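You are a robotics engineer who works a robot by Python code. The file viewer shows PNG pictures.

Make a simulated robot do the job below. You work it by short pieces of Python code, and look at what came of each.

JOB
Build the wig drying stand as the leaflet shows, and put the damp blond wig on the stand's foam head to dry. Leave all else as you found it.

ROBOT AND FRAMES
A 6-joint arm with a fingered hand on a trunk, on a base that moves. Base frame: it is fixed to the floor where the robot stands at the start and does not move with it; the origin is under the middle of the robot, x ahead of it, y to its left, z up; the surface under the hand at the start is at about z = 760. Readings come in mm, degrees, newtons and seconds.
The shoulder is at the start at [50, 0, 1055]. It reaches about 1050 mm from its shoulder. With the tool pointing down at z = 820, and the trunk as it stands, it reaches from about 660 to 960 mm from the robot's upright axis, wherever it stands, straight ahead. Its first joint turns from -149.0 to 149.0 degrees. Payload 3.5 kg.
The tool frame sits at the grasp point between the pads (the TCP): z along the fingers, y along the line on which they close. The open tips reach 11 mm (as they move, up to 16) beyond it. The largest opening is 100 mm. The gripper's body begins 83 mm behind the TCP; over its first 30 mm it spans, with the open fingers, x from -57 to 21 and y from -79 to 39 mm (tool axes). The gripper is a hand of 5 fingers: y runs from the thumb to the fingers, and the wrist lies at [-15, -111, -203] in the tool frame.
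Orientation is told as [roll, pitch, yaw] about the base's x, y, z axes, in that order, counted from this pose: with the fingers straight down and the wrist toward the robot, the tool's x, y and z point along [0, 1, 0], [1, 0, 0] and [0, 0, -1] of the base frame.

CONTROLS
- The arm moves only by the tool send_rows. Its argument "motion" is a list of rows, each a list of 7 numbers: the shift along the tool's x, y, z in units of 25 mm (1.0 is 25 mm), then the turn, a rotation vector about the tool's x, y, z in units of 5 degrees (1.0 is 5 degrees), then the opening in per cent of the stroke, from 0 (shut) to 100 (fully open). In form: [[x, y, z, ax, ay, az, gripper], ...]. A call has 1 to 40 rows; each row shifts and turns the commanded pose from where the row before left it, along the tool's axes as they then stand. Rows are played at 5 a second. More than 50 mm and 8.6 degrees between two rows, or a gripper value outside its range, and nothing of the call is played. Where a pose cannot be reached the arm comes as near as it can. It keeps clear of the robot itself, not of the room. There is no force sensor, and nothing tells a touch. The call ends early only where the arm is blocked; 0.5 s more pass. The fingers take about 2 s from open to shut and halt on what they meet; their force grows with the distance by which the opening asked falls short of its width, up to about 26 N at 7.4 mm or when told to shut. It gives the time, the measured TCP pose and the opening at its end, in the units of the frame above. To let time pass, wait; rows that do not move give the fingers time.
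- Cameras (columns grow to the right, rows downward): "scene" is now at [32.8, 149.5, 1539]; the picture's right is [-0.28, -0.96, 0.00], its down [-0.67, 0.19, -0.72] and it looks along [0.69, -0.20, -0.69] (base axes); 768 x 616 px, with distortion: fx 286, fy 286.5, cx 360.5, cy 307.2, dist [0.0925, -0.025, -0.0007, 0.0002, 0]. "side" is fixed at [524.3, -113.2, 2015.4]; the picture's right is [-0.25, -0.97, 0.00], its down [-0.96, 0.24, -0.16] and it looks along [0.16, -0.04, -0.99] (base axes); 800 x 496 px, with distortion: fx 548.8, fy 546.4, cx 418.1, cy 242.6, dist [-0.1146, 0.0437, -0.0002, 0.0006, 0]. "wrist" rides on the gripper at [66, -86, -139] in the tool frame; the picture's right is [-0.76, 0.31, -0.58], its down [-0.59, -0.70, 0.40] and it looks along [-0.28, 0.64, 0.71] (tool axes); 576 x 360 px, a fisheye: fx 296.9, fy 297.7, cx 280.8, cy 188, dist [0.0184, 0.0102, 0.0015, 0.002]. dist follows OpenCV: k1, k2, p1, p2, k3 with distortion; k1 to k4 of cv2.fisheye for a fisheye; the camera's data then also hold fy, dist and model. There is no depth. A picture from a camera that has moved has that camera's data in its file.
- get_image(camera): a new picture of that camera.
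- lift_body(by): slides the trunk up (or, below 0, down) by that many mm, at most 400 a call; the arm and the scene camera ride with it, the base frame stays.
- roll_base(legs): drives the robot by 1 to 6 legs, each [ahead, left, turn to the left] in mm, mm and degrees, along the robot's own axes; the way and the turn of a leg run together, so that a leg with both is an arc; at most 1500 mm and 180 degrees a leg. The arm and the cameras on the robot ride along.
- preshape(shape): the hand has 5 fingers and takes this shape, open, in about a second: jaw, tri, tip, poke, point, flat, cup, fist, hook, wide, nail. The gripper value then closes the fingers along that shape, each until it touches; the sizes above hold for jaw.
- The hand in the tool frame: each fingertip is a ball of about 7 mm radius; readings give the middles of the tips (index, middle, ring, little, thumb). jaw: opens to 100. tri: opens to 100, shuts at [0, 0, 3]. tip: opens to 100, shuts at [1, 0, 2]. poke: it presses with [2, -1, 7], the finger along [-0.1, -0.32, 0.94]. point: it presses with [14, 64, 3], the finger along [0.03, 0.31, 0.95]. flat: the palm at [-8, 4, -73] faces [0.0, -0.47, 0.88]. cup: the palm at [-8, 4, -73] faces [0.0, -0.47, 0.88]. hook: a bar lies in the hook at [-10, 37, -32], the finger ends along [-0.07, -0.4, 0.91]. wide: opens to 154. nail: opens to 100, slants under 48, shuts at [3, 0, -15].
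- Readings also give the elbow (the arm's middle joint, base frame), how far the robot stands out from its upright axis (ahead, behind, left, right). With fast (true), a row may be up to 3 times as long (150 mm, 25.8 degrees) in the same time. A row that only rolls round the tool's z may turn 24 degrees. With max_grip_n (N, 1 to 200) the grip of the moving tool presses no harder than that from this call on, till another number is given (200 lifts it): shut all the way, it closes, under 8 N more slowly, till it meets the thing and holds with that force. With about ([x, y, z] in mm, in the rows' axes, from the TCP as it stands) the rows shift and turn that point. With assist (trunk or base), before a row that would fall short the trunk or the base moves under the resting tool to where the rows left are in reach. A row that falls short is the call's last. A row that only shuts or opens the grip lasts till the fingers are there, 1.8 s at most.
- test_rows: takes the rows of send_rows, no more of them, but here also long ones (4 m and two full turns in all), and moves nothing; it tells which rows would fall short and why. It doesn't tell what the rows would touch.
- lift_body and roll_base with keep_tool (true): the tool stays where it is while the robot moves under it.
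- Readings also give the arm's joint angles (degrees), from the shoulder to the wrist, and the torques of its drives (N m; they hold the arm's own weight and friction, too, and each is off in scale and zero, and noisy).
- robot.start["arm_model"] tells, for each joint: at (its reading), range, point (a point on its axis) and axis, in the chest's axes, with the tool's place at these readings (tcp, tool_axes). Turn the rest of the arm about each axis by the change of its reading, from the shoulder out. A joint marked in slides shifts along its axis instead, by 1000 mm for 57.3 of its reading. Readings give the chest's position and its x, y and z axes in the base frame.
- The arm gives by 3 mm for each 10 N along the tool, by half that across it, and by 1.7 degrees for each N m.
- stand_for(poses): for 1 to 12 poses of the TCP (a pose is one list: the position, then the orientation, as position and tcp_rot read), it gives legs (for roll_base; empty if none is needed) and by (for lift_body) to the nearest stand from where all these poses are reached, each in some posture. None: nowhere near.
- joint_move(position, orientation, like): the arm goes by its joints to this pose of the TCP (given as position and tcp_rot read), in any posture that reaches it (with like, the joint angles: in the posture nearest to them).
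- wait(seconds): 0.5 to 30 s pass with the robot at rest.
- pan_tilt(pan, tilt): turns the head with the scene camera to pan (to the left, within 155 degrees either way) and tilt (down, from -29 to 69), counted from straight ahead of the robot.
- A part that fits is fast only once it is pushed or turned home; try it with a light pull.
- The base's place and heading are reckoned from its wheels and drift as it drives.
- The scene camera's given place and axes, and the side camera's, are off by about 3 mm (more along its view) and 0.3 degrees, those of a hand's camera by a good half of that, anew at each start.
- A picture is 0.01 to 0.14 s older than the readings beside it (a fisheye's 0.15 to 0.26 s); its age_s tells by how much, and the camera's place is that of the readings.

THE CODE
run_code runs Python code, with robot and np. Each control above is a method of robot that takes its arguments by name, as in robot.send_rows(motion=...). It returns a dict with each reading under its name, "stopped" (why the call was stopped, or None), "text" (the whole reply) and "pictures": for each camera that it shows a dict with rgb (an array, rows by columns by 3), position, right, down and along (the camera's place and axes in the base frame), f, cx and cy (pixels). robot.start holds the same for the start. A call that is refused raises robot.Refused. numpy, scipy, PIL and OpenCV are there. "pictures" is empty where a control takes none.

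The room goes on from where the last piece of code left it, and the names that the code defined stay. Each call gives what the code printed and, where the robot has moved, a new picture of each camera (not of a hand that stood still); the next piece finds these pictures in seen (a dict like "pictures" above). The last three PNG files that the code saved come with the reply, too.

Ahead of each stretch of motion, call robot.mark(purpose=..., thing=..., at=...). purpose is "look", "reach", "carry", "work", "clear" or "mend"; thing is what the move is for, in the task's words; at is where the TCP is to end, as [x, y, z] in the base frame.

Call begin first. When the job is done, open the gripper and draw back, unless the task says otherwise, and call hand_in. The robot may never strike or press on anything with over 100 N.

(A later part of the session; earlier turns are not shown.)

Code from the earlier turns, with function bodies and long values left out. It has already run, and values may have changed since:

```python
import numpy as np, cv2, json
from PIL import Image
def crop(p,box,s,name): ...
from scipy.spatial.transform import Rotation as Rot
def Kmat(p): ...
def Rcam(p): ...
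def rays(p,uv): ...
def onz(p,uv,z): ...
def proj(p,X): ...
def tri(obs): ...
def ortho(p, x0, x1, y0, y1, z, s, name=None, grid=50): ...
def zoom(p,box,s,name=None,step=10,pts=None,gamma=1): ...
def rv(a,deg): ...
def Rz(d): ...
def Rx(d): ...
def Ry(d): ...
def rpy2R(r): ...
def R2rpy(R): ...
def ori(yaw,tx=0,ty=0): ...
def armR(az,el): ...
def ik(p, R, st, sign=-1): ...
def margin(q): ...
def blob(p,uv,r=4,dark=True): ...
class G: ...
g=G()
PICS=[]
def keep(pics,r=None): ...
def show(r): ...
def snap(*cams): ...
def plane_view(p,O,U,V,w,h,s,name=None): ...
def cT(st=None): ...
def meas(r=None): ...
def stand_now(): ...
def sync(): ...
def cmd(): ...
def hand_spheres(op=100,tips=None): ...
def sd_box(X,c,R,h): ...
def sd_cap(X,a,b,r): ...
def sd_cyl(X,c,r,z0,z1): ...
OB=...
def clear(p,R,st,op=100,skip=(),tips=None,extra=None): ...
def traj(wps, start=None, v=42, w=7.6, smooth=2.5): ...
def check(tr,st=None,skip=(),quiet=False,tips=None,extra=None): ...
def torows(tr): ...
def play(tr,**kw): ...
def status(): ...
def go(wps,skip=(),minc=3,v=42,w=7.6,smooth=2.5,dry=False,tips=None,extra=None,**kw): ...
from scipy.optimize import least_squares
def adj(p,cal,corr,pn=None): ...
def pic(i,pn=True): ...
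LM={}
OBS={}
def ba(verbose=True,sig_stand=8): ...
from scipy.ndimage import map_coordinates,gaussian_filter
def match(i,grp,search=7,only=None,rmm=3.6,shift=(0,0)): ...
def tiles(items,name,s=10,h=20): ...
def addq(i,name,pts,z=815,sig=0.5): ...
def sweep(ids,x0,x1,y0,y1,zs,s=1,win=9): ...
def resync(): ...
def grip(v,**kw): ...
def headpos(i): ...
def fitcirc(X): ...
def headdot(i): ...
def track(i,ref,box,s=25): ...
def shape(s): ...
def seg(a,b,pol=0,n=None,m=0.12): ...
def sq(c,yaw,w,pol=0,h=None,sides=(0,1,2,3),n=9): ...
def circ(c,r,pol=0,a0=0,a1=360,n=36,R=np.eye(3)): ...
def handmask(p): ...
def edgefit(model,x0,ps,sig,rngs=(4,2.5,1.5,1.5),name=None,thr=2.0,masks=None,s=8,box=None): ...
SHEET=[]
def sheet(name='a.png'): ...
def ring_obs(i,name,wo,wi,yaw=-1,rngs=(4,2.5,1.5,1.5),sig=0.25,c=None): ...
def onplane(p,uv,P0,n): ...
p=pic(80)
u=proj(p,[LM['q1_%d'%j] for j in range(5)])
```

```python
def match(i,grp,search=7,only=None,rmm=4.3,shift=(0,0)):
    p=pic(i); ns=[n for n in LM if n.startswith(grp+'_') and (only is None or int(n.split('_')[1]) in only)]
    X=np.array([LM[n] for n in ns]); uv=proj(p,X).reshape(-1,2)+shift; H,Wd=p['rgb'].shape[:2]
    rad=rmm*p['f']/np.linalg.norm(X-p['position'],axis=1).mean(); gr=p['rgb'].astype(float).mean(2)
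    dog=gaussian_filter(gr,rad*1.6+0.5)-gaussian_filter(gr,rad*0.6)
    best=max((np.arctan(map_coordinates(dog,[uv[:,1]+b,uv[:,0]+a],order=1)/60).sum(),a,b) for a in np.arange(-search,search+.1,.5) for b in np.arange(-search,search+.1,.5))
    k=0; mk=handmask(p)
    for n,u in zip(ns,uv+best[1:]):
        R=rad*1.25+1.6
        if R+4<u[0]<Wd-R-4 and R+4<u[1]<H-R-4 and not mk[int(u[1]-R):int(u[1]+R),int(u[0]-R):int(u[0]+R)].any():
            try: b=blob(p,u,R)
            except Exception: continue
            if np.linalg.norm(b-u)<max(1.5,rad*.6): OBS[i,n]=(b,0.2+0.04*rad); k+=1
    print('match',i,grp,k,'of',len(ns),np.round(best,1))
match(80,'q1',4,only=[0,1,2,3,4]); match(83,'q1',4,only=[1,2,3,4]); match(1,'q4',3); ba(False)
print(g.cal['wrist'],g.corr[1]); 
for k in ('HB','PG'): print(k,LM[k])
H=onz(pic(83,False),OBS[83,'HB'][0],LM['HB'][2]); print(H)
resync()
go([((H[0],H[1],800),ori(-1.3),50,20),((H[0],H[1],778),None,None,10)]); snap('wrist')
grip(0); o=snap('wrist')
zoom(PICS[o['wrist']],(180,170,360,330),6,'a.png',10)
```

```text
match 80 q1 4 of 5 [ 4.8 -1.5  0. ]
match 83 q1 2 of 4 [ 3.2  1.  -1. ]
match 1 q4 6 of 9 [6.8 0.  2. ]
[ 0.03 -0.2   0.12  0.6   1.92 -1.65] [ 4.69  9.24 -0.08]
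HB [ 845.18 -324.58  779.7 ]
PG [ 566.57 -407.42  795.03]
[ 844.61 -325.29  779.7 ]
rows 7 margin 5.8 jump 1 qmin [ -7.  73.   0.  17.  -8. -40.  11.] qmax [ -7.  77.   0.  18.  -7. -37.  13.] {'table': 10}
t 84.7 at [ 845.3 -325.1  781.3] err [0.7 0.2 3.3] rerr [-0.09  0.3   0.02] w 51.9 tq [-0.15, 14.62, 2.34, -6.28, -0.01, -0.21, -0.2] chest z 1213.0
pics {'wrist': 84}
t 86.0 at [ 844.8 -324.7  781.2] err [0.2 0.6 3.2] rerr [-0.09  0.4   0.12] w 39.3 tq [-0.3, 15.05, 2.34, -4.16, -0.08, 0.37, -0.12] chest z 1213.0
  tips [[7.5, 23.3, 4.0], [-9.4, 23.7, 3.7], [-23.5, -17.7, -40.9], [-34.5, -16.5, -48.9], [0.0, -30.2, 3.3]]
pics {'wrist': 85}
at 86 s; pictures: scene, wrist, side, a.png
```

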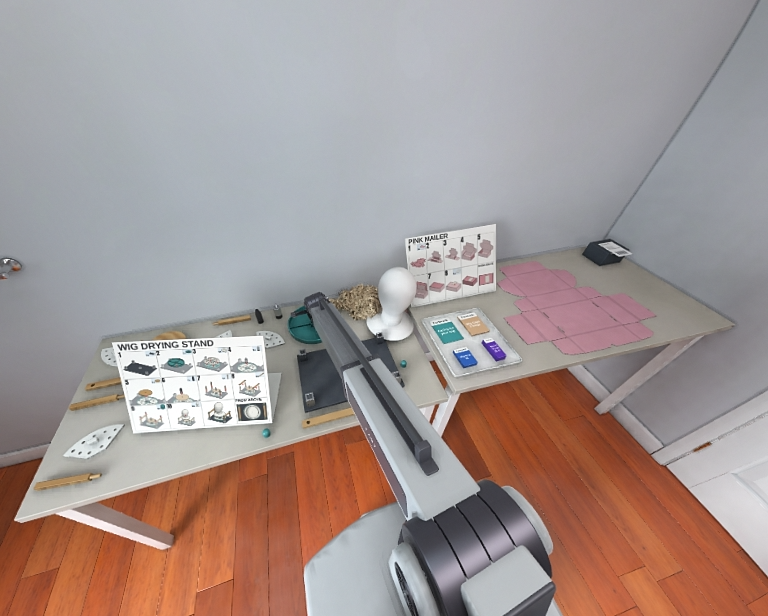

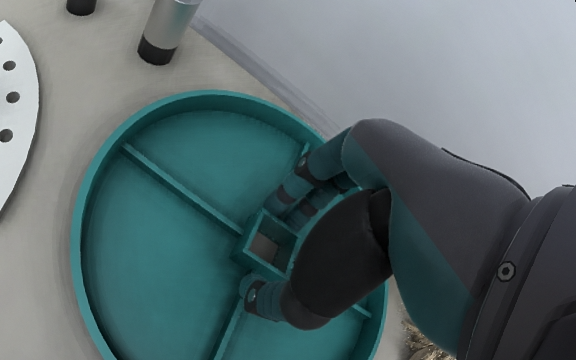

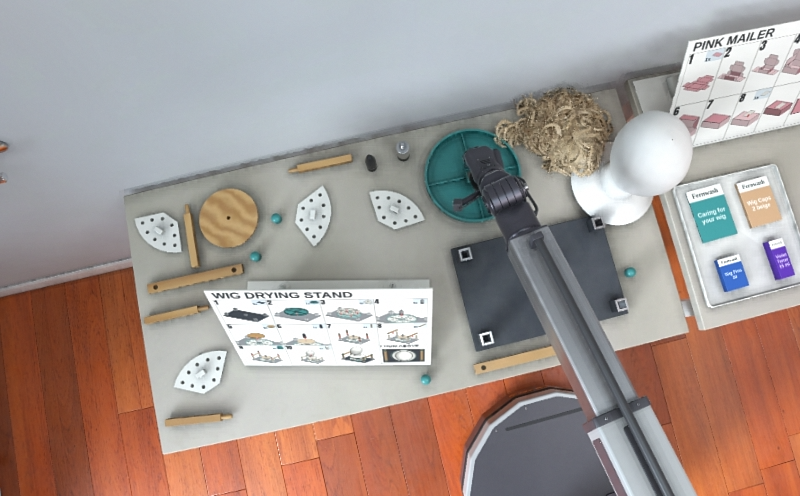

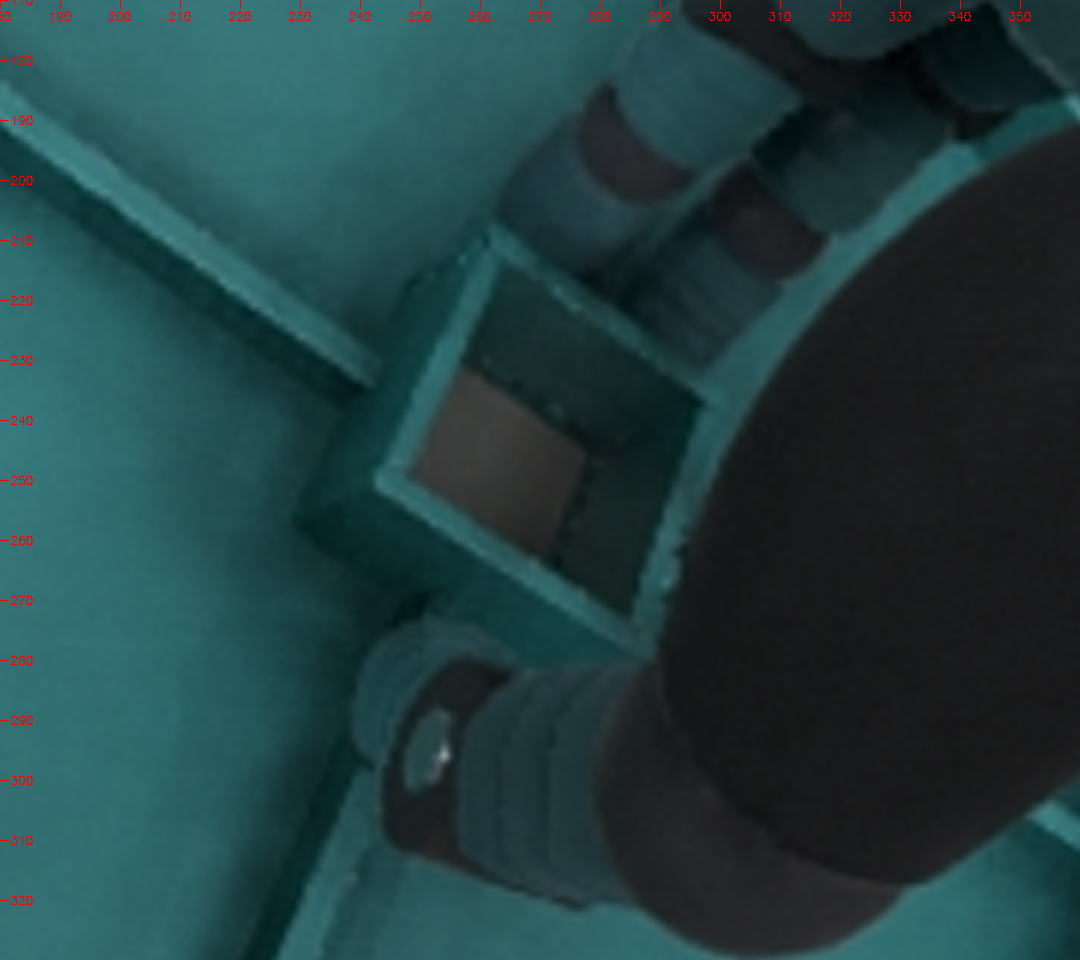

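```python
p,R=cmd(); go([(p+[0,0,4.8],None,None,4)],smooth=1); print(g.last['fingertips']); o=snap('wrist')
zoom(PICS[o['wrist']],(180,170,360,330),6,'a.png',10)
x=ring_obs(84,'HB',33,28,rngs=(7,4,2.5,1.5)); sheet('b.png')
```

```text
rows 3 margin 6.0 jump 0 qmin [ -7.  73.   0.  18.  -8. -37.  13.] qmax [ -7.  73.   0.  18.  -8. -37.  13.] {'table': 12}
t 87.1 at [ 842.6 -324.7  782.9] err [-2.   0.6  0.1] rerr [-0.1   0.2   0.12] w 32.5 tq [0.05, 19.81, 2.33, -6.44, -0.02, 0.82, -0.11] chest z 1212.9
[[7.7, 26.5, 4.7], [-9.4, 23.7, 3.7], [-23.5, -17.7, -40.9], [-34.5, -16.5, -48.9], [-0.2, -22.5, 2.3]]
pics {'wrist': 86}
HB 84 [ 848.   -325.54   -1.01   33.17   27.36] n 48 rms 0.21
at 87 s; pictures: scene, wrist, side, a.png, b.png
```

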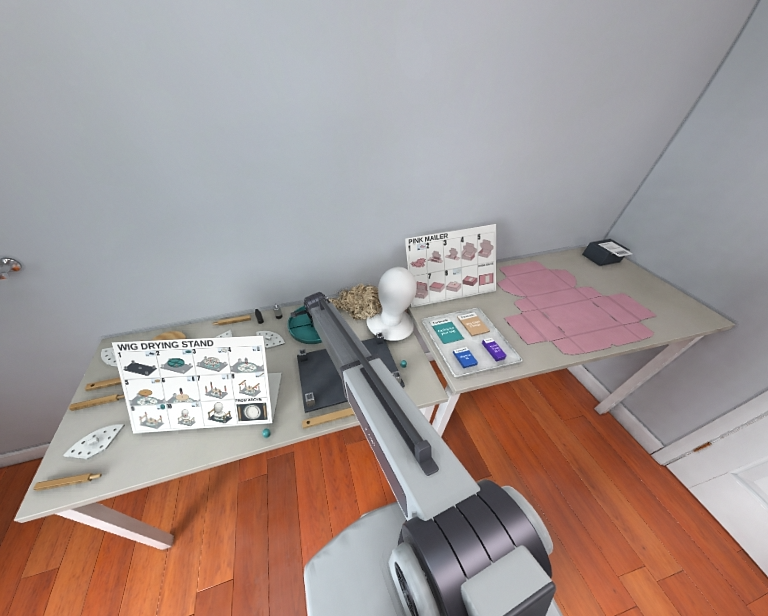

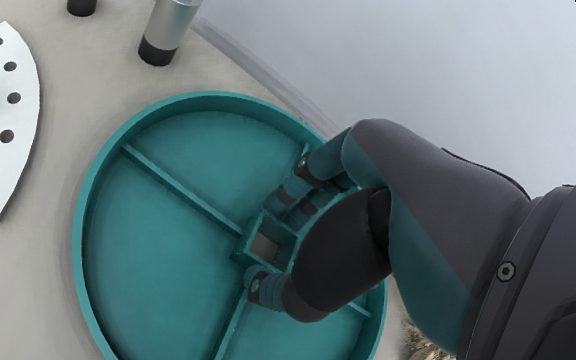

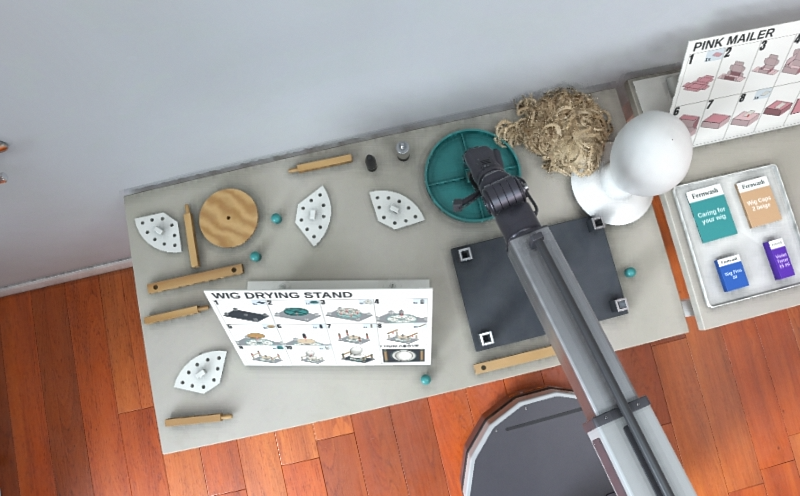

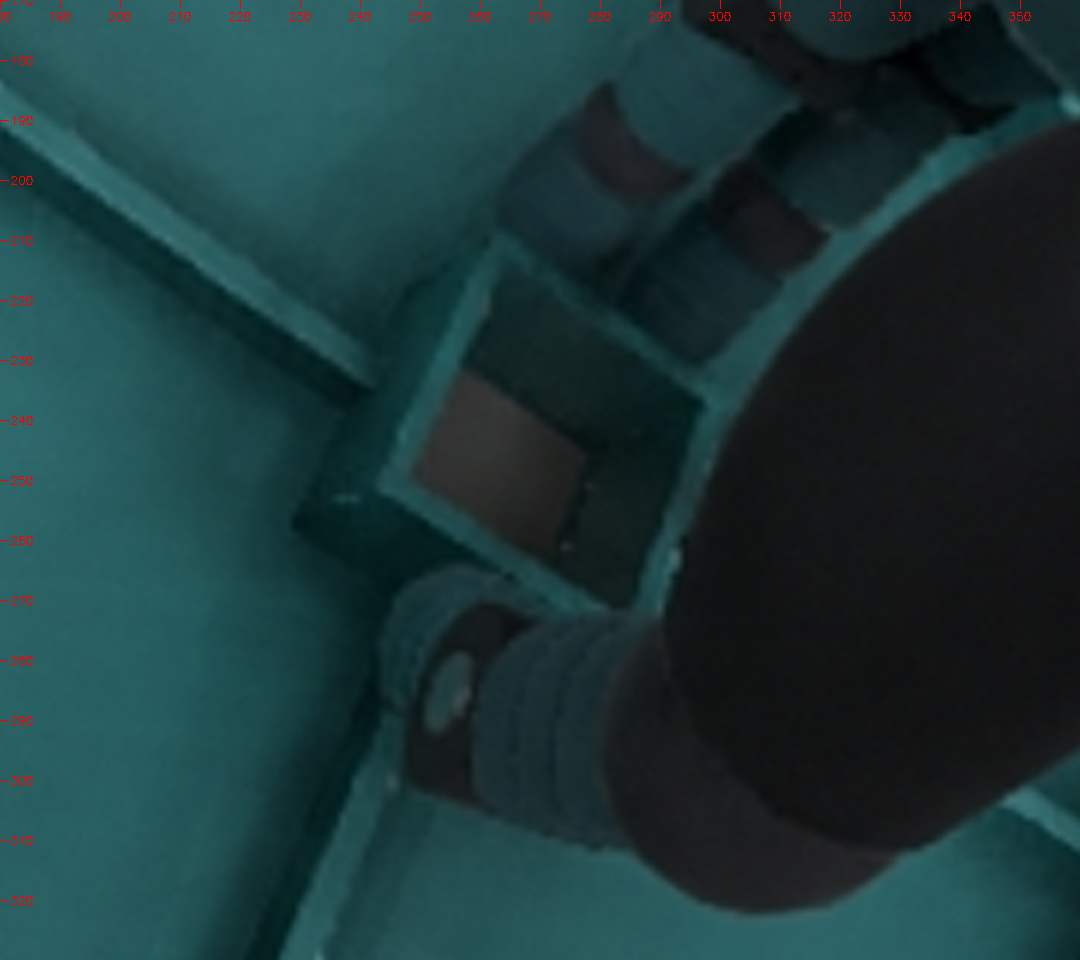

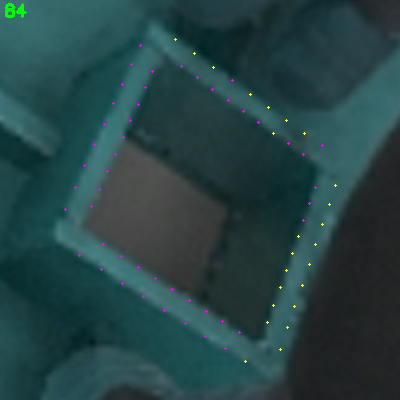

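```python
TOUCH=[]  # (pic, name, offset in tool, sigma in tool)
PLANE=[]  # (names, sigma): same height
def toolpose(i,corr=None,pn=None):
    p=PICS[i]; o=np.array(p['tcp'],float); R=rpy2R(p['rpy'])
    corr=g.corr[p['stand']] if corr is None else corr
    if pn is not None:
        Q=Rot.from_rotvec(np.radians(pn[:3])).as_matrix(); o=p['position']+pn[3:]+Q@(o-p['position']); R=Q@R
    A=Rz(corr[2]) if corr[2] else np.eye(3); return A@o+[corr[0],corr[1],0],A@R
def ba(verbose=True,last=8):
    names=sorted({n for _,n in OBS}); pics=sorted({i for i,_ in OBS}|{t[0] for t in TOUCH}); stands=sorted({PICS[i]['stand'] for i in pics if PICS[i]['cam']!='side'}-{0})
    mv=[i for i in pics if PICS[i]['cam']!='side']
    ix={};x0=[];pr=[];ps=[]
    def add(k,v,p,s): ix[k]=slice(len(x0),len(x0)+len(v)); x0.extend(v); pr.extend(p); ps.extend(s)
    add('side',g.cal['side'],[0]*6,[.3]*3+[3,3,6]); add('scene',g.cal['scene'],[0]*6,[.3]*3+[3,3,6]); add('wrist',g.cal['wrist'],[0]*6,[.18]*3+[1.6,1.6,3])
    for s in stands: add(('st',s),g.corr[s],g.corr[s],[50,50,3])
    for i in mv: add(('pn',i),g.pn.get(i,np.zeros(6)),[0]*6,[.09]*3+[.7]*3)
    for n in names: add(('lm',n),LM[n],LM[n],[100]*3)
    x0=np.array(x0,float);pr=np.array(pr,float);ps=np.array(ps,float)
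    rg=lambda k:list(range(ix[k].start,ix[k].stop)) if k in ix else []
    byp={i:[n for j,n in OBS if j==i] for i in pics}; pics=[i for i in pics if byp[i]]
    stc=lambda x,i:x[ix[('st',PICS[i]['stand'])]] if ('st',PICS[i]['stand']) in ix else np.zeros(3)
    def cam(x,i):
        p=PICS[i]; return adj(p,x[ix[p['cam']]],stc(x,i),x[ix[('pn',i)]] if ('pn',i) in ix else None)
    UV={i:np.array([OBS[i,n][0] for n in byp[i]]) for i in pics}; SG={i:np.array([OBS[i,n][1] for n in byp[i]])[:,None] for i in pics}
    LI={i:np.array([rg(('lm',n)) for n in byp[i]]) for i in pics}
    def res(x,i): return ((proj(cam(x,i),x[LI[i]]).reshape(-1,2)-UV[i])/SG[i]).ravel()
    def tres(x,t):
        o,R=toolpose(t[0],stc(x,t[0]),x[ix['pn',t[0]]]); return (R.T@(x[ix['lm',t[1]]]-o)-t[2])/np.array(t[3])
    x=x0.copy()
    for it in range(5):
        H=np.diag(1/ps**2); b=-(x-pr)/ps**2
        for i in pics:
            p=PICS[i]; r0=res(x,i); cols=rg(p['cam'])+(rg(('st',p['stand']))+rg(('pn',i)) if p['cam']!='side' else [])
            J=np.zeros((len(r0),len(cols)+LI[i].size))
            for a,c in enumerate(cols):
                xx=x.copy(); xx[c]+=1e-3; J[:,a]=(res(xx,i)-r0)/1e-3
            for d in range(3):
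                xx=x.copy(); xx[LI[i][:,d]]+=1e-3; dr=(res(xx,i)-r0)/1e-3
                for a in range(len(LI[i])): J[2*a:2*a+2,len(cols)+3*a+d]=dr[2*a:2*a+2]
            cols=np.array(cols+list(LI[i].ravel())); w=1/(1+(np.repeat(np.hypot(r0[::2],r0[1::2]),2)/(3 if it>1 else 100))**2)
            H[np.ix_(cols,cols)]+=J.T@(J*w[:,None]); b[cols]-=J.T@(w*r0)
        for t in TOUCH:
            r0=tres(x,t); cols=np.array(rg(('st',PICS[t[0]]['stand']))+rg(('pn',t[0]))+rg(('lm',t[1]))); J=np.zeros((3,len(cols)))
            for a,c in enumerate(cols):
                xx=x.copy(); xx[c]+=1e-3; J[:,a]=(tres(xx,t)-r0)/1e-3
            H[np.ix_(cols,cols)]+=J.T@J; b[cols]-=J.T@r0
        for ns,sg in PLANE:
            cols=np.array([ix['lm',n].start+2 for n in ns if ('lm',n) in ix]); k=len(cols)
            if k>1: J=(np.eye(k)-1/k)/sg; H[np.ix_(cols,cols)]+=J.T@J; b[cols]-=J.T@(J@x[cols])
        x=x+np.linalg.solve(H,b)
    for k in g.cal: g.cal[k]=x[ix[k]].copy()
    for s in stands: g.corr[s]=x[ix['st',s]].copy()
    for i in mv: g.pn[i]=x[ix['pn',i]].copy()
    for n in names: LM[n]=x[ix['lm',n]].copy()
    print('wrist cal',g.cal['wrist'],'stand',stands[-1],g.corr[stands[-1]])
    if verbose:
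        sd=np.sqrt(np.diag(np.linalg.inv(H))); print(' sd wrist',sd[ix['wrist']],'side',g.cal['side'])
        for i in pics[-last:]:
            e=np.linalg.norm(res(x,i).reshape(-1,2)*SG[i],axis=1); print(' pic',i,PICS[i]['cam'],len(e),'rms %.2f'%np.sqrt((e**2).mean()),'pn',g.pn.get(i),[(n,round(float(v),1)) for n,v in zip(byp[i],e) if v>1.2])
        for t in TOUCH[-4:]: print(' touch',t[1],tres(x,t)*np.array(t[3]))
PLANE.append((['BL','FL','FR','BR'],0.2))
for k in ('q1','q2','q3','q4'): PLANE.append(([k+'_%d'%j for j in range(9)],0.15))
PLANE.append((['q1_0','q2_0','q3_0','q4_0'],0.5)); PLANE.append((['r1_0','r1_1','r2_0','r2_1'],0.5))
match(84,'q1',6,only=[1,2,3,4])
TOUCH.append((84,'HB',np.array([0,0.3,-2.5]),[30,0.8,1.5]))
ba()
for k in ('HB','PG','BL','FL','FR','BR','q1_0','r1_0'): print(k,LM[k])
c=LM['HB']
def m(x,k): return np.vstack([circ((x[0],x[1],x[2]),x[3],-1,n=60),circ((x[0],x[1],x[2]),x[4],0,n=60)])
x=edgefit(m,[c[0],c[1],782,107.5,111.5],[pic(i) for i in (6,7,80,83,84)],[3,3,5,3,3]); print(x,g.fit); sheet()
```

```text
match 84 q1 0 of 4 [ 2.6  1.5 -3.5]
wrist cal [ 0.05 -0.12  0.12  0.96  1.69 -2.86] stand 1 [ 4.28  9.99 -0.11]
 sd wrist [0.09 0.09 0.09 0.9  0.76 1.02] side [-0.05  0.02 -0.   -1.62  1.62  4.42]
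 pic 39 wrist 1 rms 0.20 pn [ 0.02 -0.01  0.02  0.19  0.34 -0.11] []
 pic 42 wrist 1 rms 0.03 pn [-0.    0.02 -0.01 -0.29 -0.12 -0.14] []
 pic 73 side 1 rms 0.07 pn None []
 pic 77 wrist 1 rms 0.10 pn [-0.05 -0.05 -0.02  0.53 -0.62  0.08] []
 pic 80 wrist 5 rms 0.15 pn [ 0.   -0.02 -0.09  0.34 -0.2  -0.19] []
 pic 81 side 2 rms 0.05 pn None []
 pic 83 wrist 3 rms 0.11 pn [ 0.01 -0.04  0.05  0.66  0.43  0.47] []
 pic 84 wrist 1 rms 0.13 pn [ 0.01  0.07 -0.02 -1.01 -0.1  -0.95] []
 touch HB [0.74 0.54 0.56]
HB [ 844.41 -324.22  782.17]
PG [ 566.14 -406.93  797.61]
BL [ 663.32 -254.03  815.62]
FL [ 473.66 -251.27  815.63]
FR [ 468.76 -560.13  815.63]
BR [ 658.45 -563.66  815.64]
q1_0 [849.26 -95.4  765.75]
r1_0 [ 411.36 -232.22  771.88]
[ 845.02 -324.45  781.71  107.66  107.66] {'sd': array([0.07, 0.04, 0.1 , 0.05, 0.05]), 'n': 441, 'rms': 0.24497836125713898}
at 87 s; pictures: a.png
```

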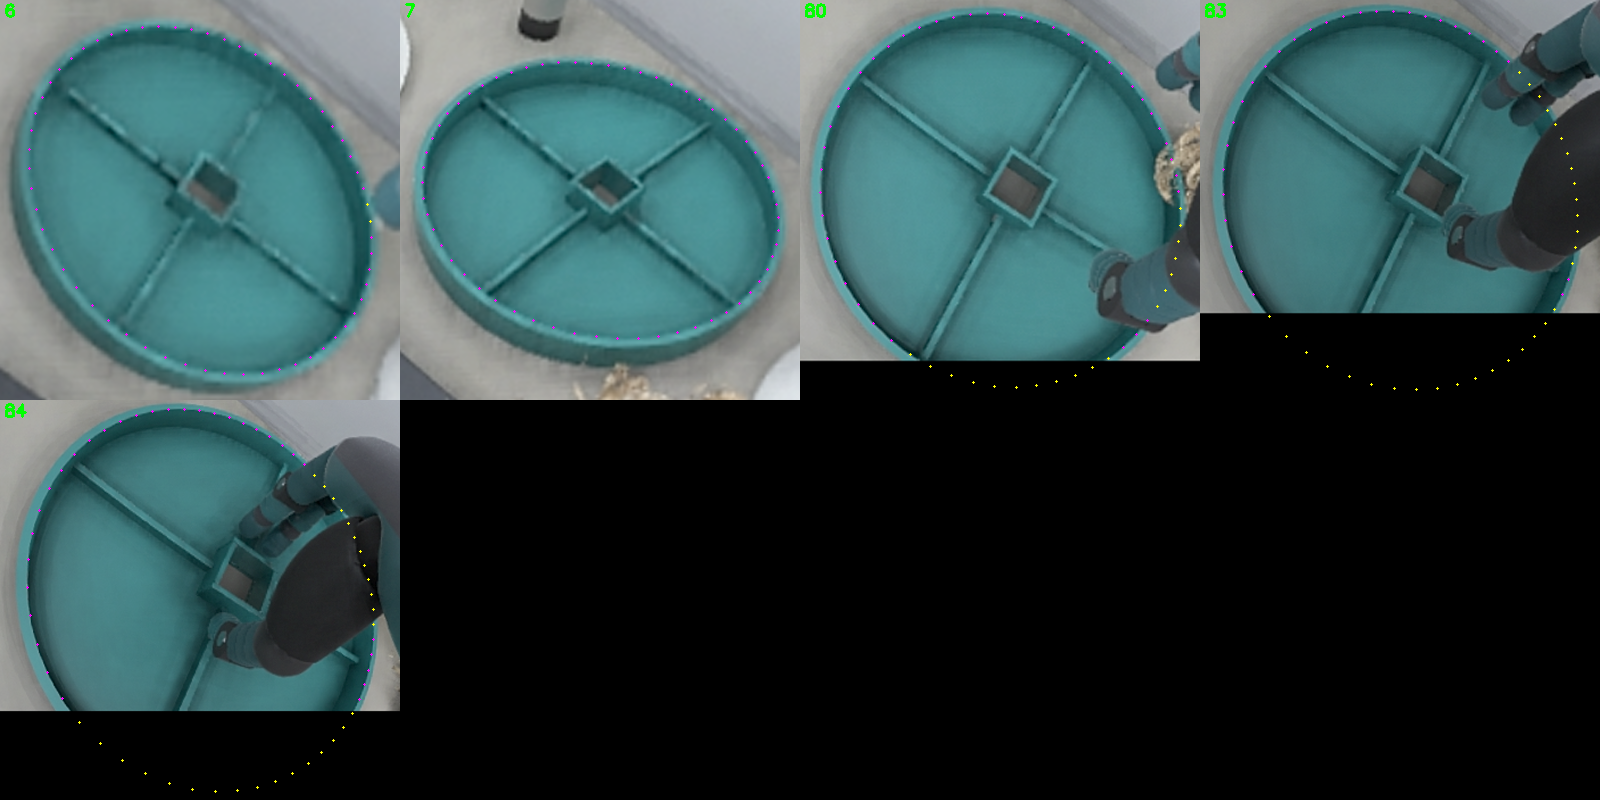

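```python
OB['table']=lambda X:sd_box(X,(688,-100,740.5),Rz(-1.0),(312,615,20))
robot.mark(purpose='carry',thing='drip tray',at=[566,-407,795])
p,R=cmd()
go([(p+[-4,4,20],None,None,10),(p+[-25,10,80],None,None,22),((600,-400,866),ori(-1),None,36),((566,-407,845),None,None,15)]); o=snap('wrist','side'); print(g.last['fingertips'])
zoom(PICS[o['wrist']],(0,0,400,360),3,'b.png',20)
```

```text
rows 17 margin 6.9 jump 2 qmin [ -8.  71.   0.   1.  -8. -42.   3.] qmax [ -1.  78.   0.  18.  -2. -34.  13.] {'table': 13}
t 90.9 at [ 565.  -406.7  844.7] err [-1.   0.3 -0.3] rerr [-0.3  -0.09 -0.21] w 25.8 tq [-0.15, 15.17, 2.25, -9.5, 0.16, 1.02, -0.08] chest z 1212.9
pics {'wrist': 87, 'side': 88}
[[8.9, 21.9, 4.4], [-8.8, 22.7, 3.5], [-22.9, -20.0, -53.9], [-30.9, -17.3, -62.6], [-0.1, -18.7, 2.5]]
at 91 s; pictures: scene, wrist, side, b.png
```

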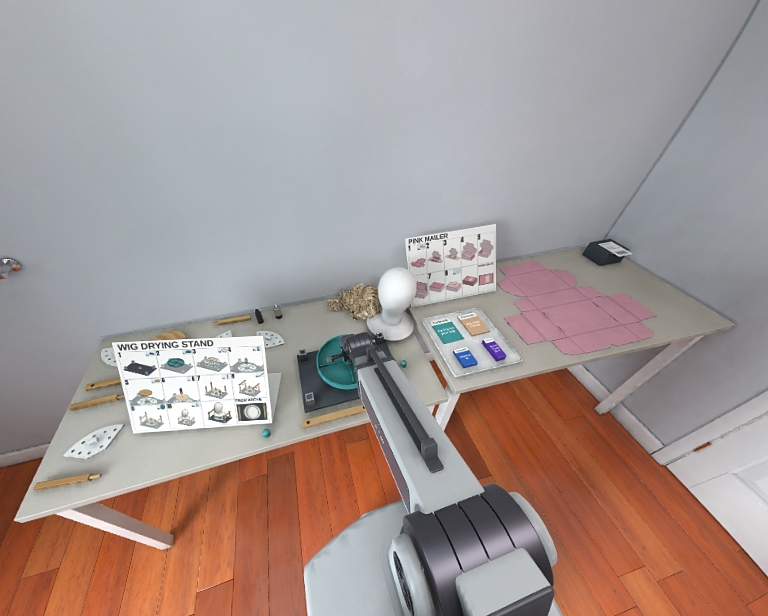

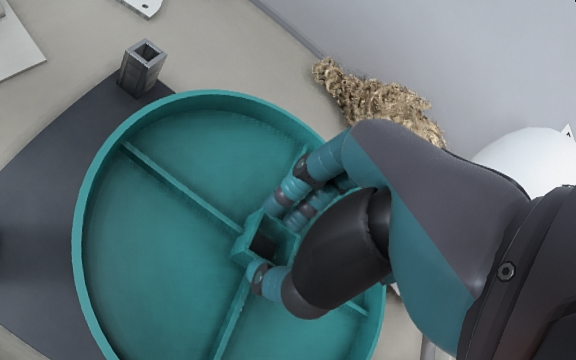

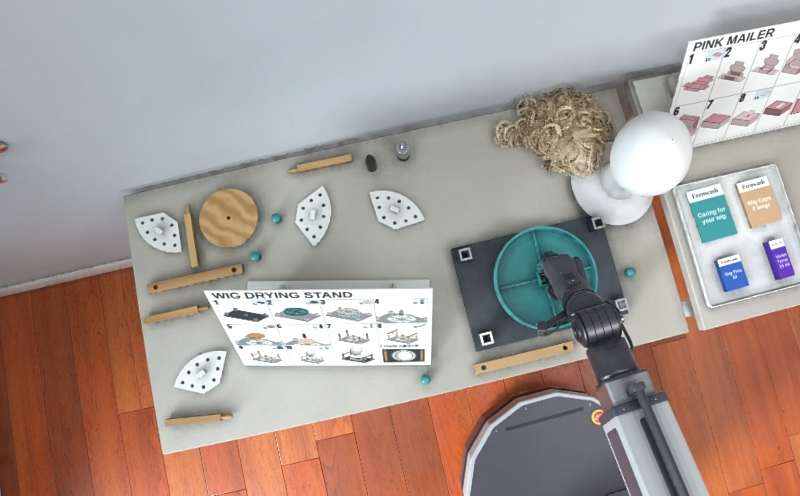

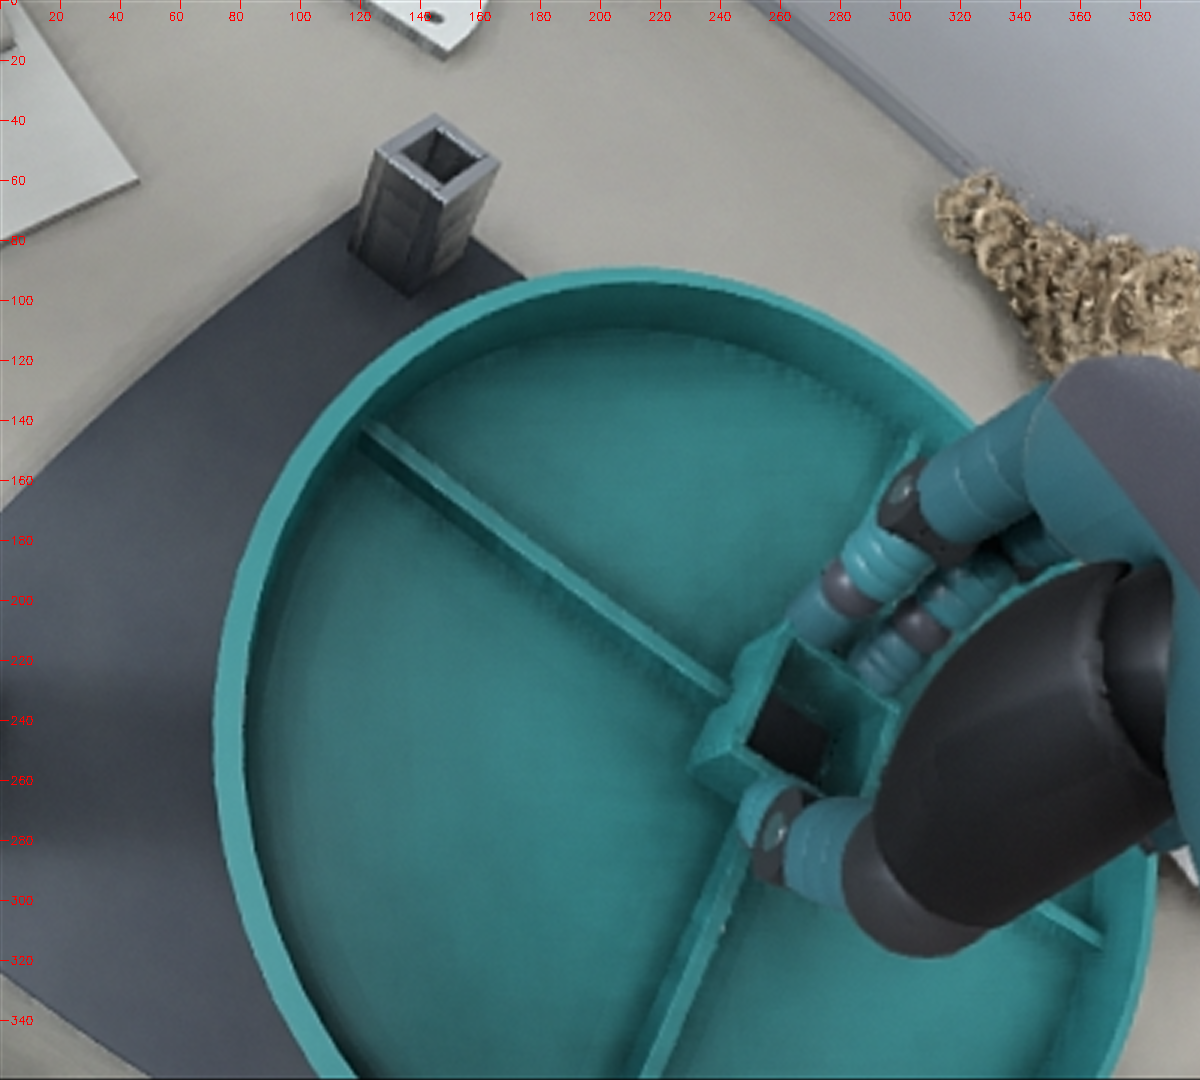

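```python
ring_obs(87,'BL',26.5,17,rngs=(6,3,2,1.5)); ba(False); print(g.pn[87])
for k in ('PG','BL','FL','FR','BR'): print(k,LM[k])
print('centre from sockets',np.mean([LM[k] for k in ('BL','FL','FR','BR')],0))
def xf(E,x):
    R=Rot.from_euler('xyz',x[3:6],degrees=True).as_matrix(); return np.c_[E[:,:3]@R.T+x[:3],E[:,3:6]@R.T,E[:,6]]
TRAY=np.vstack([circ((0,0,-0.4),107.7,-1,n=90),sq((0,0,0),0,27.6,-1),sq((0,0,0),0,33,1,sides=(1,2))])
p,R=toolpose(87,pn=g.pn[87]); print('tcp',p)
x=edgefit(lambda x,k:xf(TRAY,x),[p[0]+1,p[1],p[2]-.7,0,0,-1],[pic(87)],[3,3,3,3,3,3],box=800); print(x,g.fit)
x2=edgefit(lambda x,k:xf(TRAY[:90],x),x,[pic(88)],[3,3,.1,.1,.1,.1],rngs=(2,1.5,1),box=800); print(x2,g.fit); sheet()
```

```text
BL 87 [ 660.26 -253.79   -0.26   26.5    16.4 ] n 58 rms 0.26
wrist cal [ 0.05 -0.12  0.16  1.35  1.89 -2.66] stand 1 [ 4.18  9.46 -0.11]
[-0.01 -0.07 -0.04  0.78 -0.46  0.61]
PG [ 565.94 -407.76  796.94]
BL [ 663.28 -254.6   814.87]
FL [ 473.4  -251.88  814.88]
FR [ 468.37 -561.1   814.89]
BR [ 658.33 -564.74  814.9 ]
centre from sockets [ 565.85 -408.08  814.89]
tcp [ 565.78 -407.76  845.42]
[ 567.83 -408.59  844.64    0.55   -0.37    0.29] {'sd': array([0.12, 0.08, 0.11, 0.11, 0.1 , 0.85]), 'n': 60, 'rms': 0.239549333657181}
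[ 567.65 -407.44  844.62    0.6    -0.34    0.29] {'sd': array([0.16, 0.14, 0.1 , 0.11, 0.1 , 0.1 ]), 'n': 79, 'rms': 0.29967182956310273}
Traceback (most recent call last):
  File "code42", line 10, in <module>
    x2=edgefit(lambda x,k:xf(TRAY[:90],x),x,[pic(88)],[3,3,.1,.1,.1,.1],rngs=(2,1.5,1),box=800); print(x2,g.fit); sheet()
                                                                                                                  ~~~~~^^
  File "code35", line 57, in sheet
    Image.fromarray(np.vstack([np.hstack(ims[k:k+nc]) for k in range(0,len(ims),nc)])).save(name)
                               ~~~~~~~~~^^^^^^^^^^^^^
ValueError: all the input array dimensions except for the concatenation axis must match exactly, but along dimension 0, the array at index 0 has size 400 and the array at index 1 has size 800
at 91 s; pictures: none, as the robot has not moved
```

```python
def sheet(name='a.png'):
    ims=list(SHEET); SHEET.clear(); n=max(i.shape[0] for i in ims); ims=[cv2.resize(i,(n,n),interpolation=cv2.INTER_CUBIC) for i in ims]; nc=min(len(ims),1600//n)
    while len(ims)%nc: ims.append(np.zeros_like(ims[0]))
    Image.fromarray(np.vstack([np.hstack(ims[k:k+nc]) for k in range(0,len(ims),nc)])).save(name)
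def zerr(): return meas()[0][2]-cmd()[0][2]
p,R=cmd(); p=p+[-1.9,0.4,0]; print(p)
go([((p[0],p[1],828),None,None,8),((p[0],p[1],814),None,None,5)]); snap('wrist')
if zerr()<2:
    robot.mark(purpose='work',thing='drip tray',at=[566,-408,792])
    go([((p[0],p[1],796),None,None,6)])
    if zerr()<2: go([((p[0],p[1],790),None,None,3)])
o=snap('wrist'); print(g.last['fingertips']); zoom(PICS[o['wrist']],(180,170,360,330),6,'a.png',10)
```

```text
[ 564.01 -407.12  845.  ]
rows 8 margin 7.9 jump 1 qmin [ -1.  68.   0.   1.  -2. -34.   3.] qmax [ -1.  71.   0.   2.  -2. -31.   3.] {'table': 42}
t 92.6 at [ 564.8 -406.3  813.9] err [ 0.8  0.8 -0.1] rerr [-0.3   0.01 -0.21] w 25.8 tq [-1.12, 15.24, 2.41, -11.76, 0.27, 1.11, 0.01] chest z 1212.9
pics {'wrist': 89}
rows 6 margin 11.0 jump 0 qmin [ -1.  66.   0.   2.  -3. -30.   4.] qmax [ -1.  67.   0.   2.  -2. -29.   4.] {'table': 24}
t 94.0 at [ 565.6 -408.2  799. ] err [ 1.6 -1.1  3. ] rerr [-0.3   0.01 -0.21] w 25.8 tq [-2.24, 9.94, 2.4, -11.03, 0.28, 0.02, -0.07] chest z 1213.0
pics {'wrist': 90}
[[8.9, 21.9, 4.4], [-7.3, 22.0, 3.9], [-23.2, -18.3, -54.9], [-30.9, -17.3, -62.6], [-0.3, -20.2, 4.0]]
at 94 s; pictures: scene, wrist, side, a.png
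```

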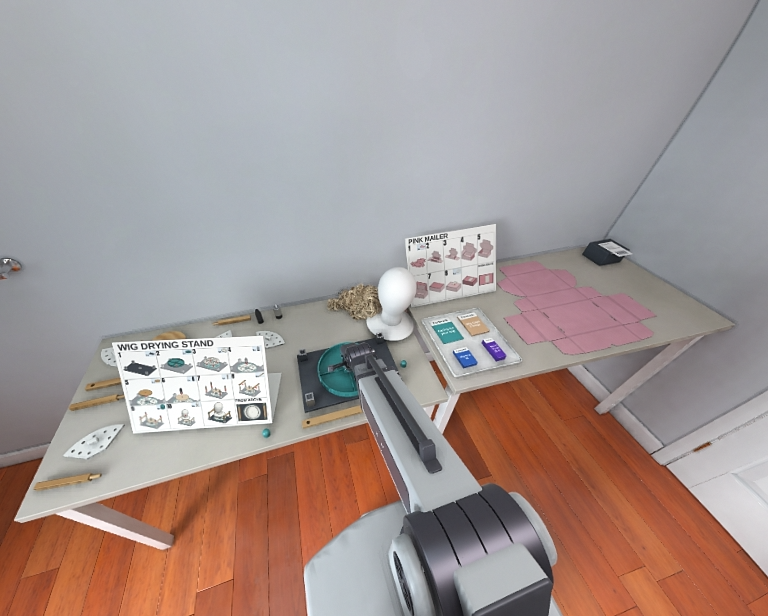

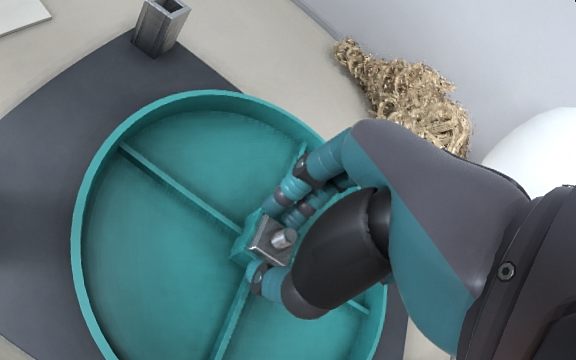

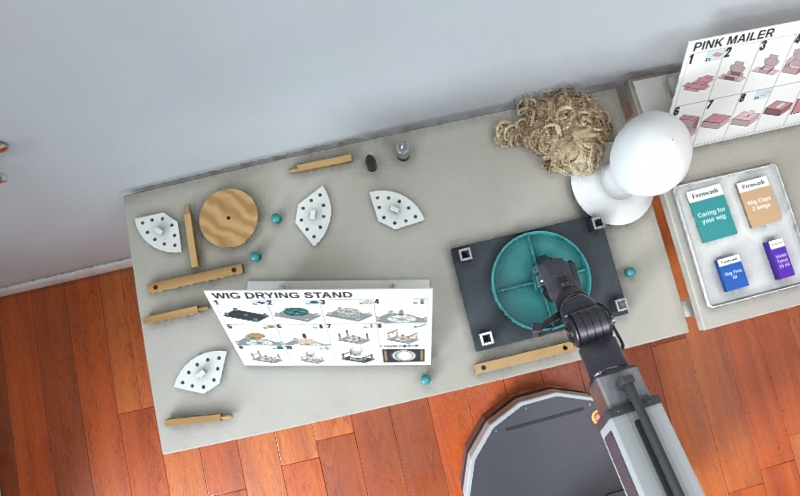

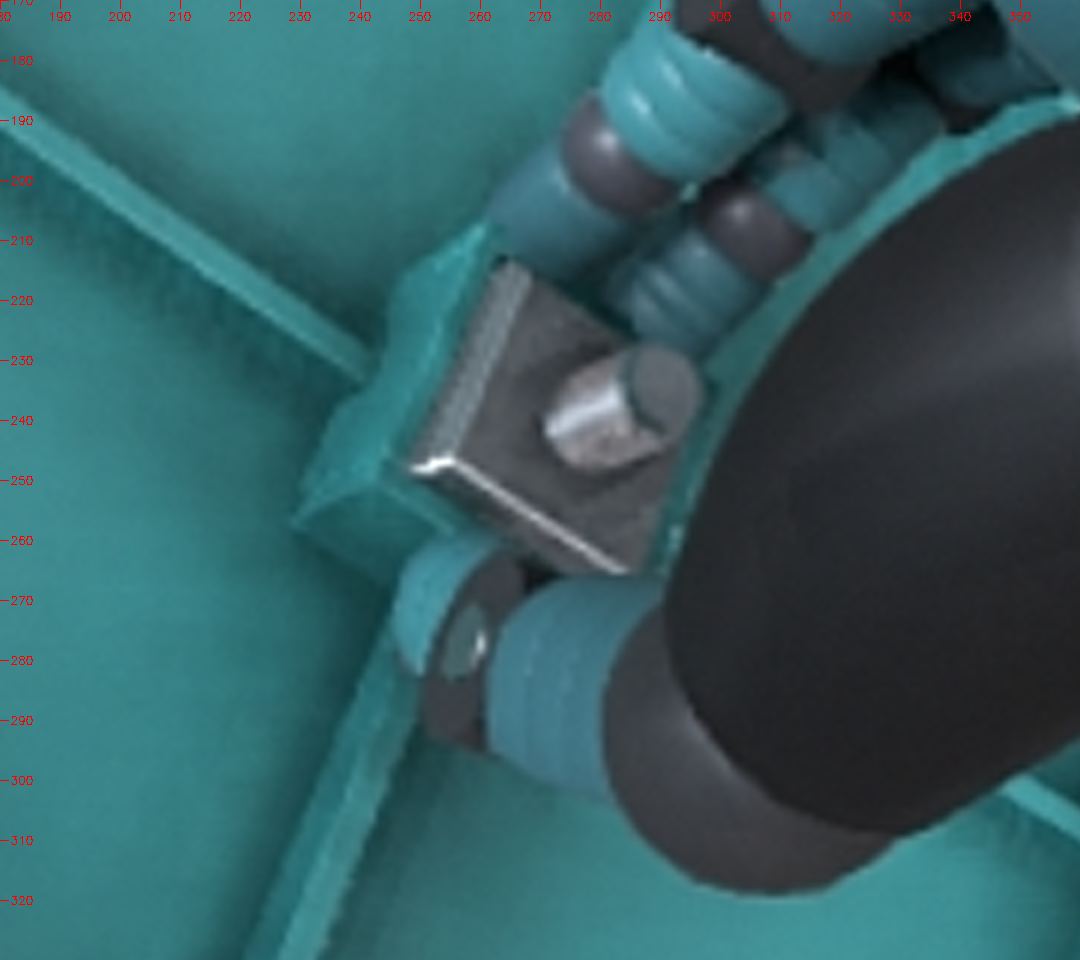

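```python
c=LM['BL']; print('plate top',onplane(pic(87),[(136,98.5),(116,82)],c+Rz(-1)@np.array([-13.25,0,0]),Rz(-1)@np.array([1,0,0])))
p,R=cmd()
go([((p[0],p[1],793),None,None,3)],smooth=1); 
go([((p[0],p[1],802),None,None,4)],smooth=1); o=snap('wrist'); print(g.last['fingertips']); zoom(PICS[o['wrist']],(180,170,360,330),6,'a.png',10)
```

```text
plate top [[ 649.82 -266.9   774.59]
 [ 650.26 -241.77  775.58]]
rows 2 margin 13.5 jump 0 qmin [ -1.  65.   0.   2.  -3. -29.   4.] qmax [ -1.  66.   0.   2.  -3. -28.   4.] {'table': 21}
t 94.5 at [ 565.4 -408.2  798.8] err [ 1.4 -1.1  5.8] rerr [-0.3  -0.09 -0.21] w 25.6 tq [-1.66, 6.98, 2.36, -9.07, 0.35, -0.51, -0.16] chest z 1213.1
rows 4 margin 12.7 jump 0 qmin [ -1.  66.   0.   2.  -3. -29.   4.] qmax [ -1.  66.   0.   2.  -2. -29.   4.] {'table': 22}
t 95.6 at [ 564.4 -407.5  799.9] err [ 0.4 -0.4 -2.1] rerr [-0.3   0.01 -0.21] w 25.6 tq [-1.65, 15.84, 2.39, -12.79, 0.56, 1.14, -0.01] chest z 1212.8
pics {'wrist': 91}
[[8.9, 21.9, 4.4], [-7.3, 22.0, 3.9], [-23.2, -18.3, -54.9], [-31.7, -17.5, -62.4], [0.9, -20.6, 3.1]]
at 96 s; pictures: scene, wrist, side, a.png
```

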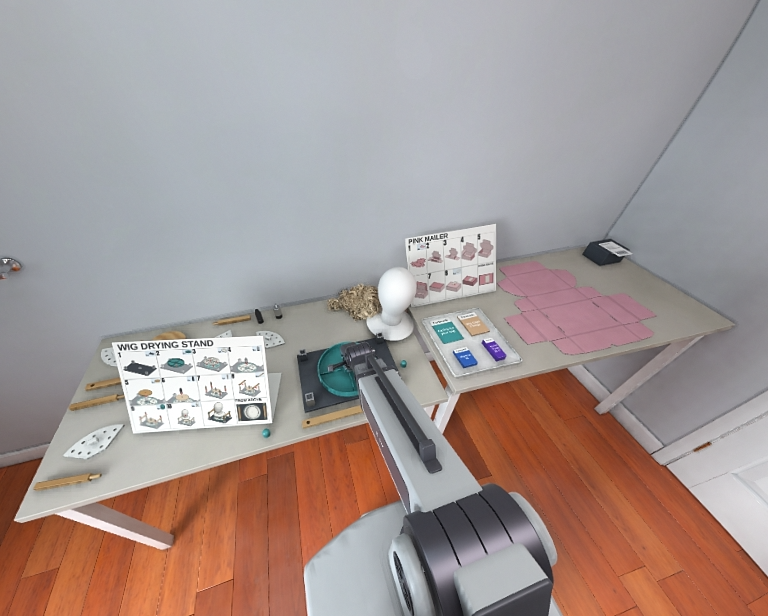

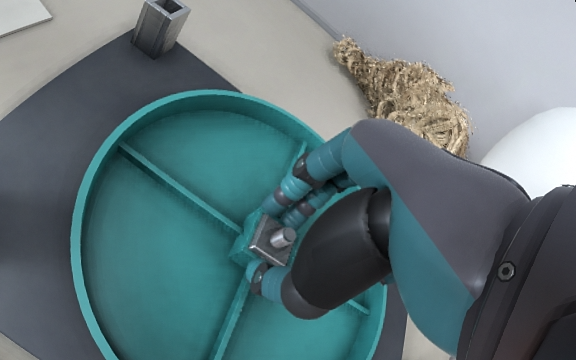

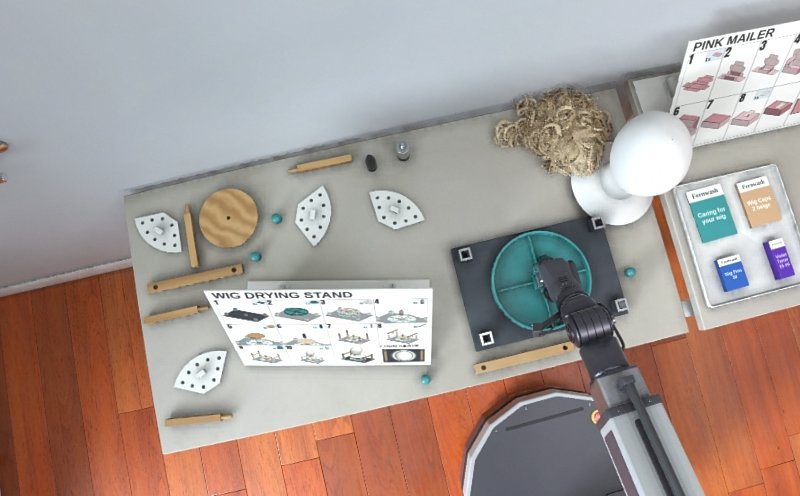

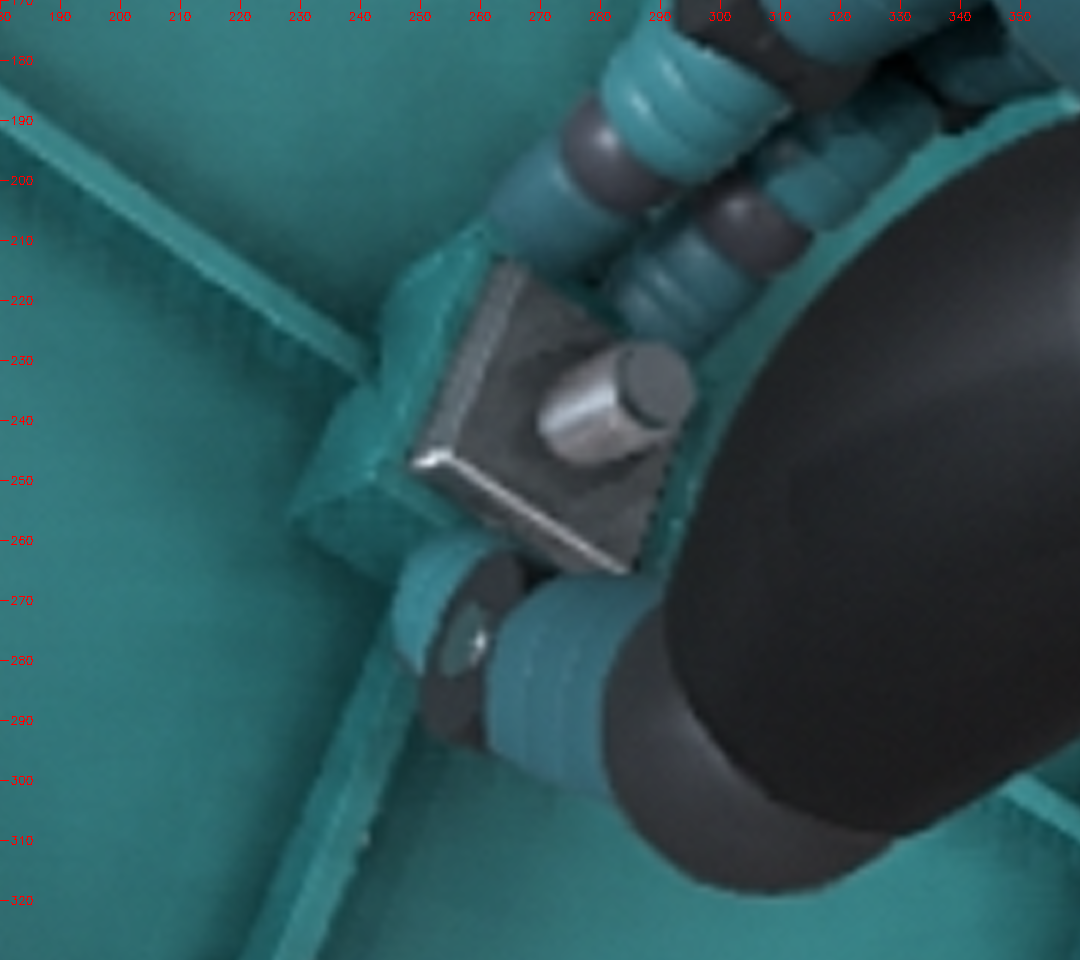

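```python
p,R=cmd()
go([((p[0],p[1],806),None,None,3)],smooth=1); o=snap('wrist'); print(g.last['fingertips']); zoom(PICS[o['wrist']],(180,170,360,330),6,'a.png',10)
```

```text
rows 3 margin 11.9 jump 0 qmin [ -1.  66.   0.   2.  -2. -30.   4.] qmax [ -1.  67.   0.   2.  -2. -29.   4.] {'table': 31}
t 96.3 at [ 563.6 -407.7  806.1] err [-0.4 -0.6  0.1] rerr [-0.3   0.01 -0.21] w 25.6 tq [-2.33, 15.24, 2.33, -13.35, 0.55, 0.81, 0.03] chest z 1212.9
pics {'wrist': 92}
[[8.9, 21.9, 4.4], [-7.3, 22.0, 3.9], [-23.2, -18.3, -54.9], [-31.7, -17.5, -62.4], [0.8, -19.1, 3.4]]
at 96 s; pictures: scene, wrist, side, a.png
```

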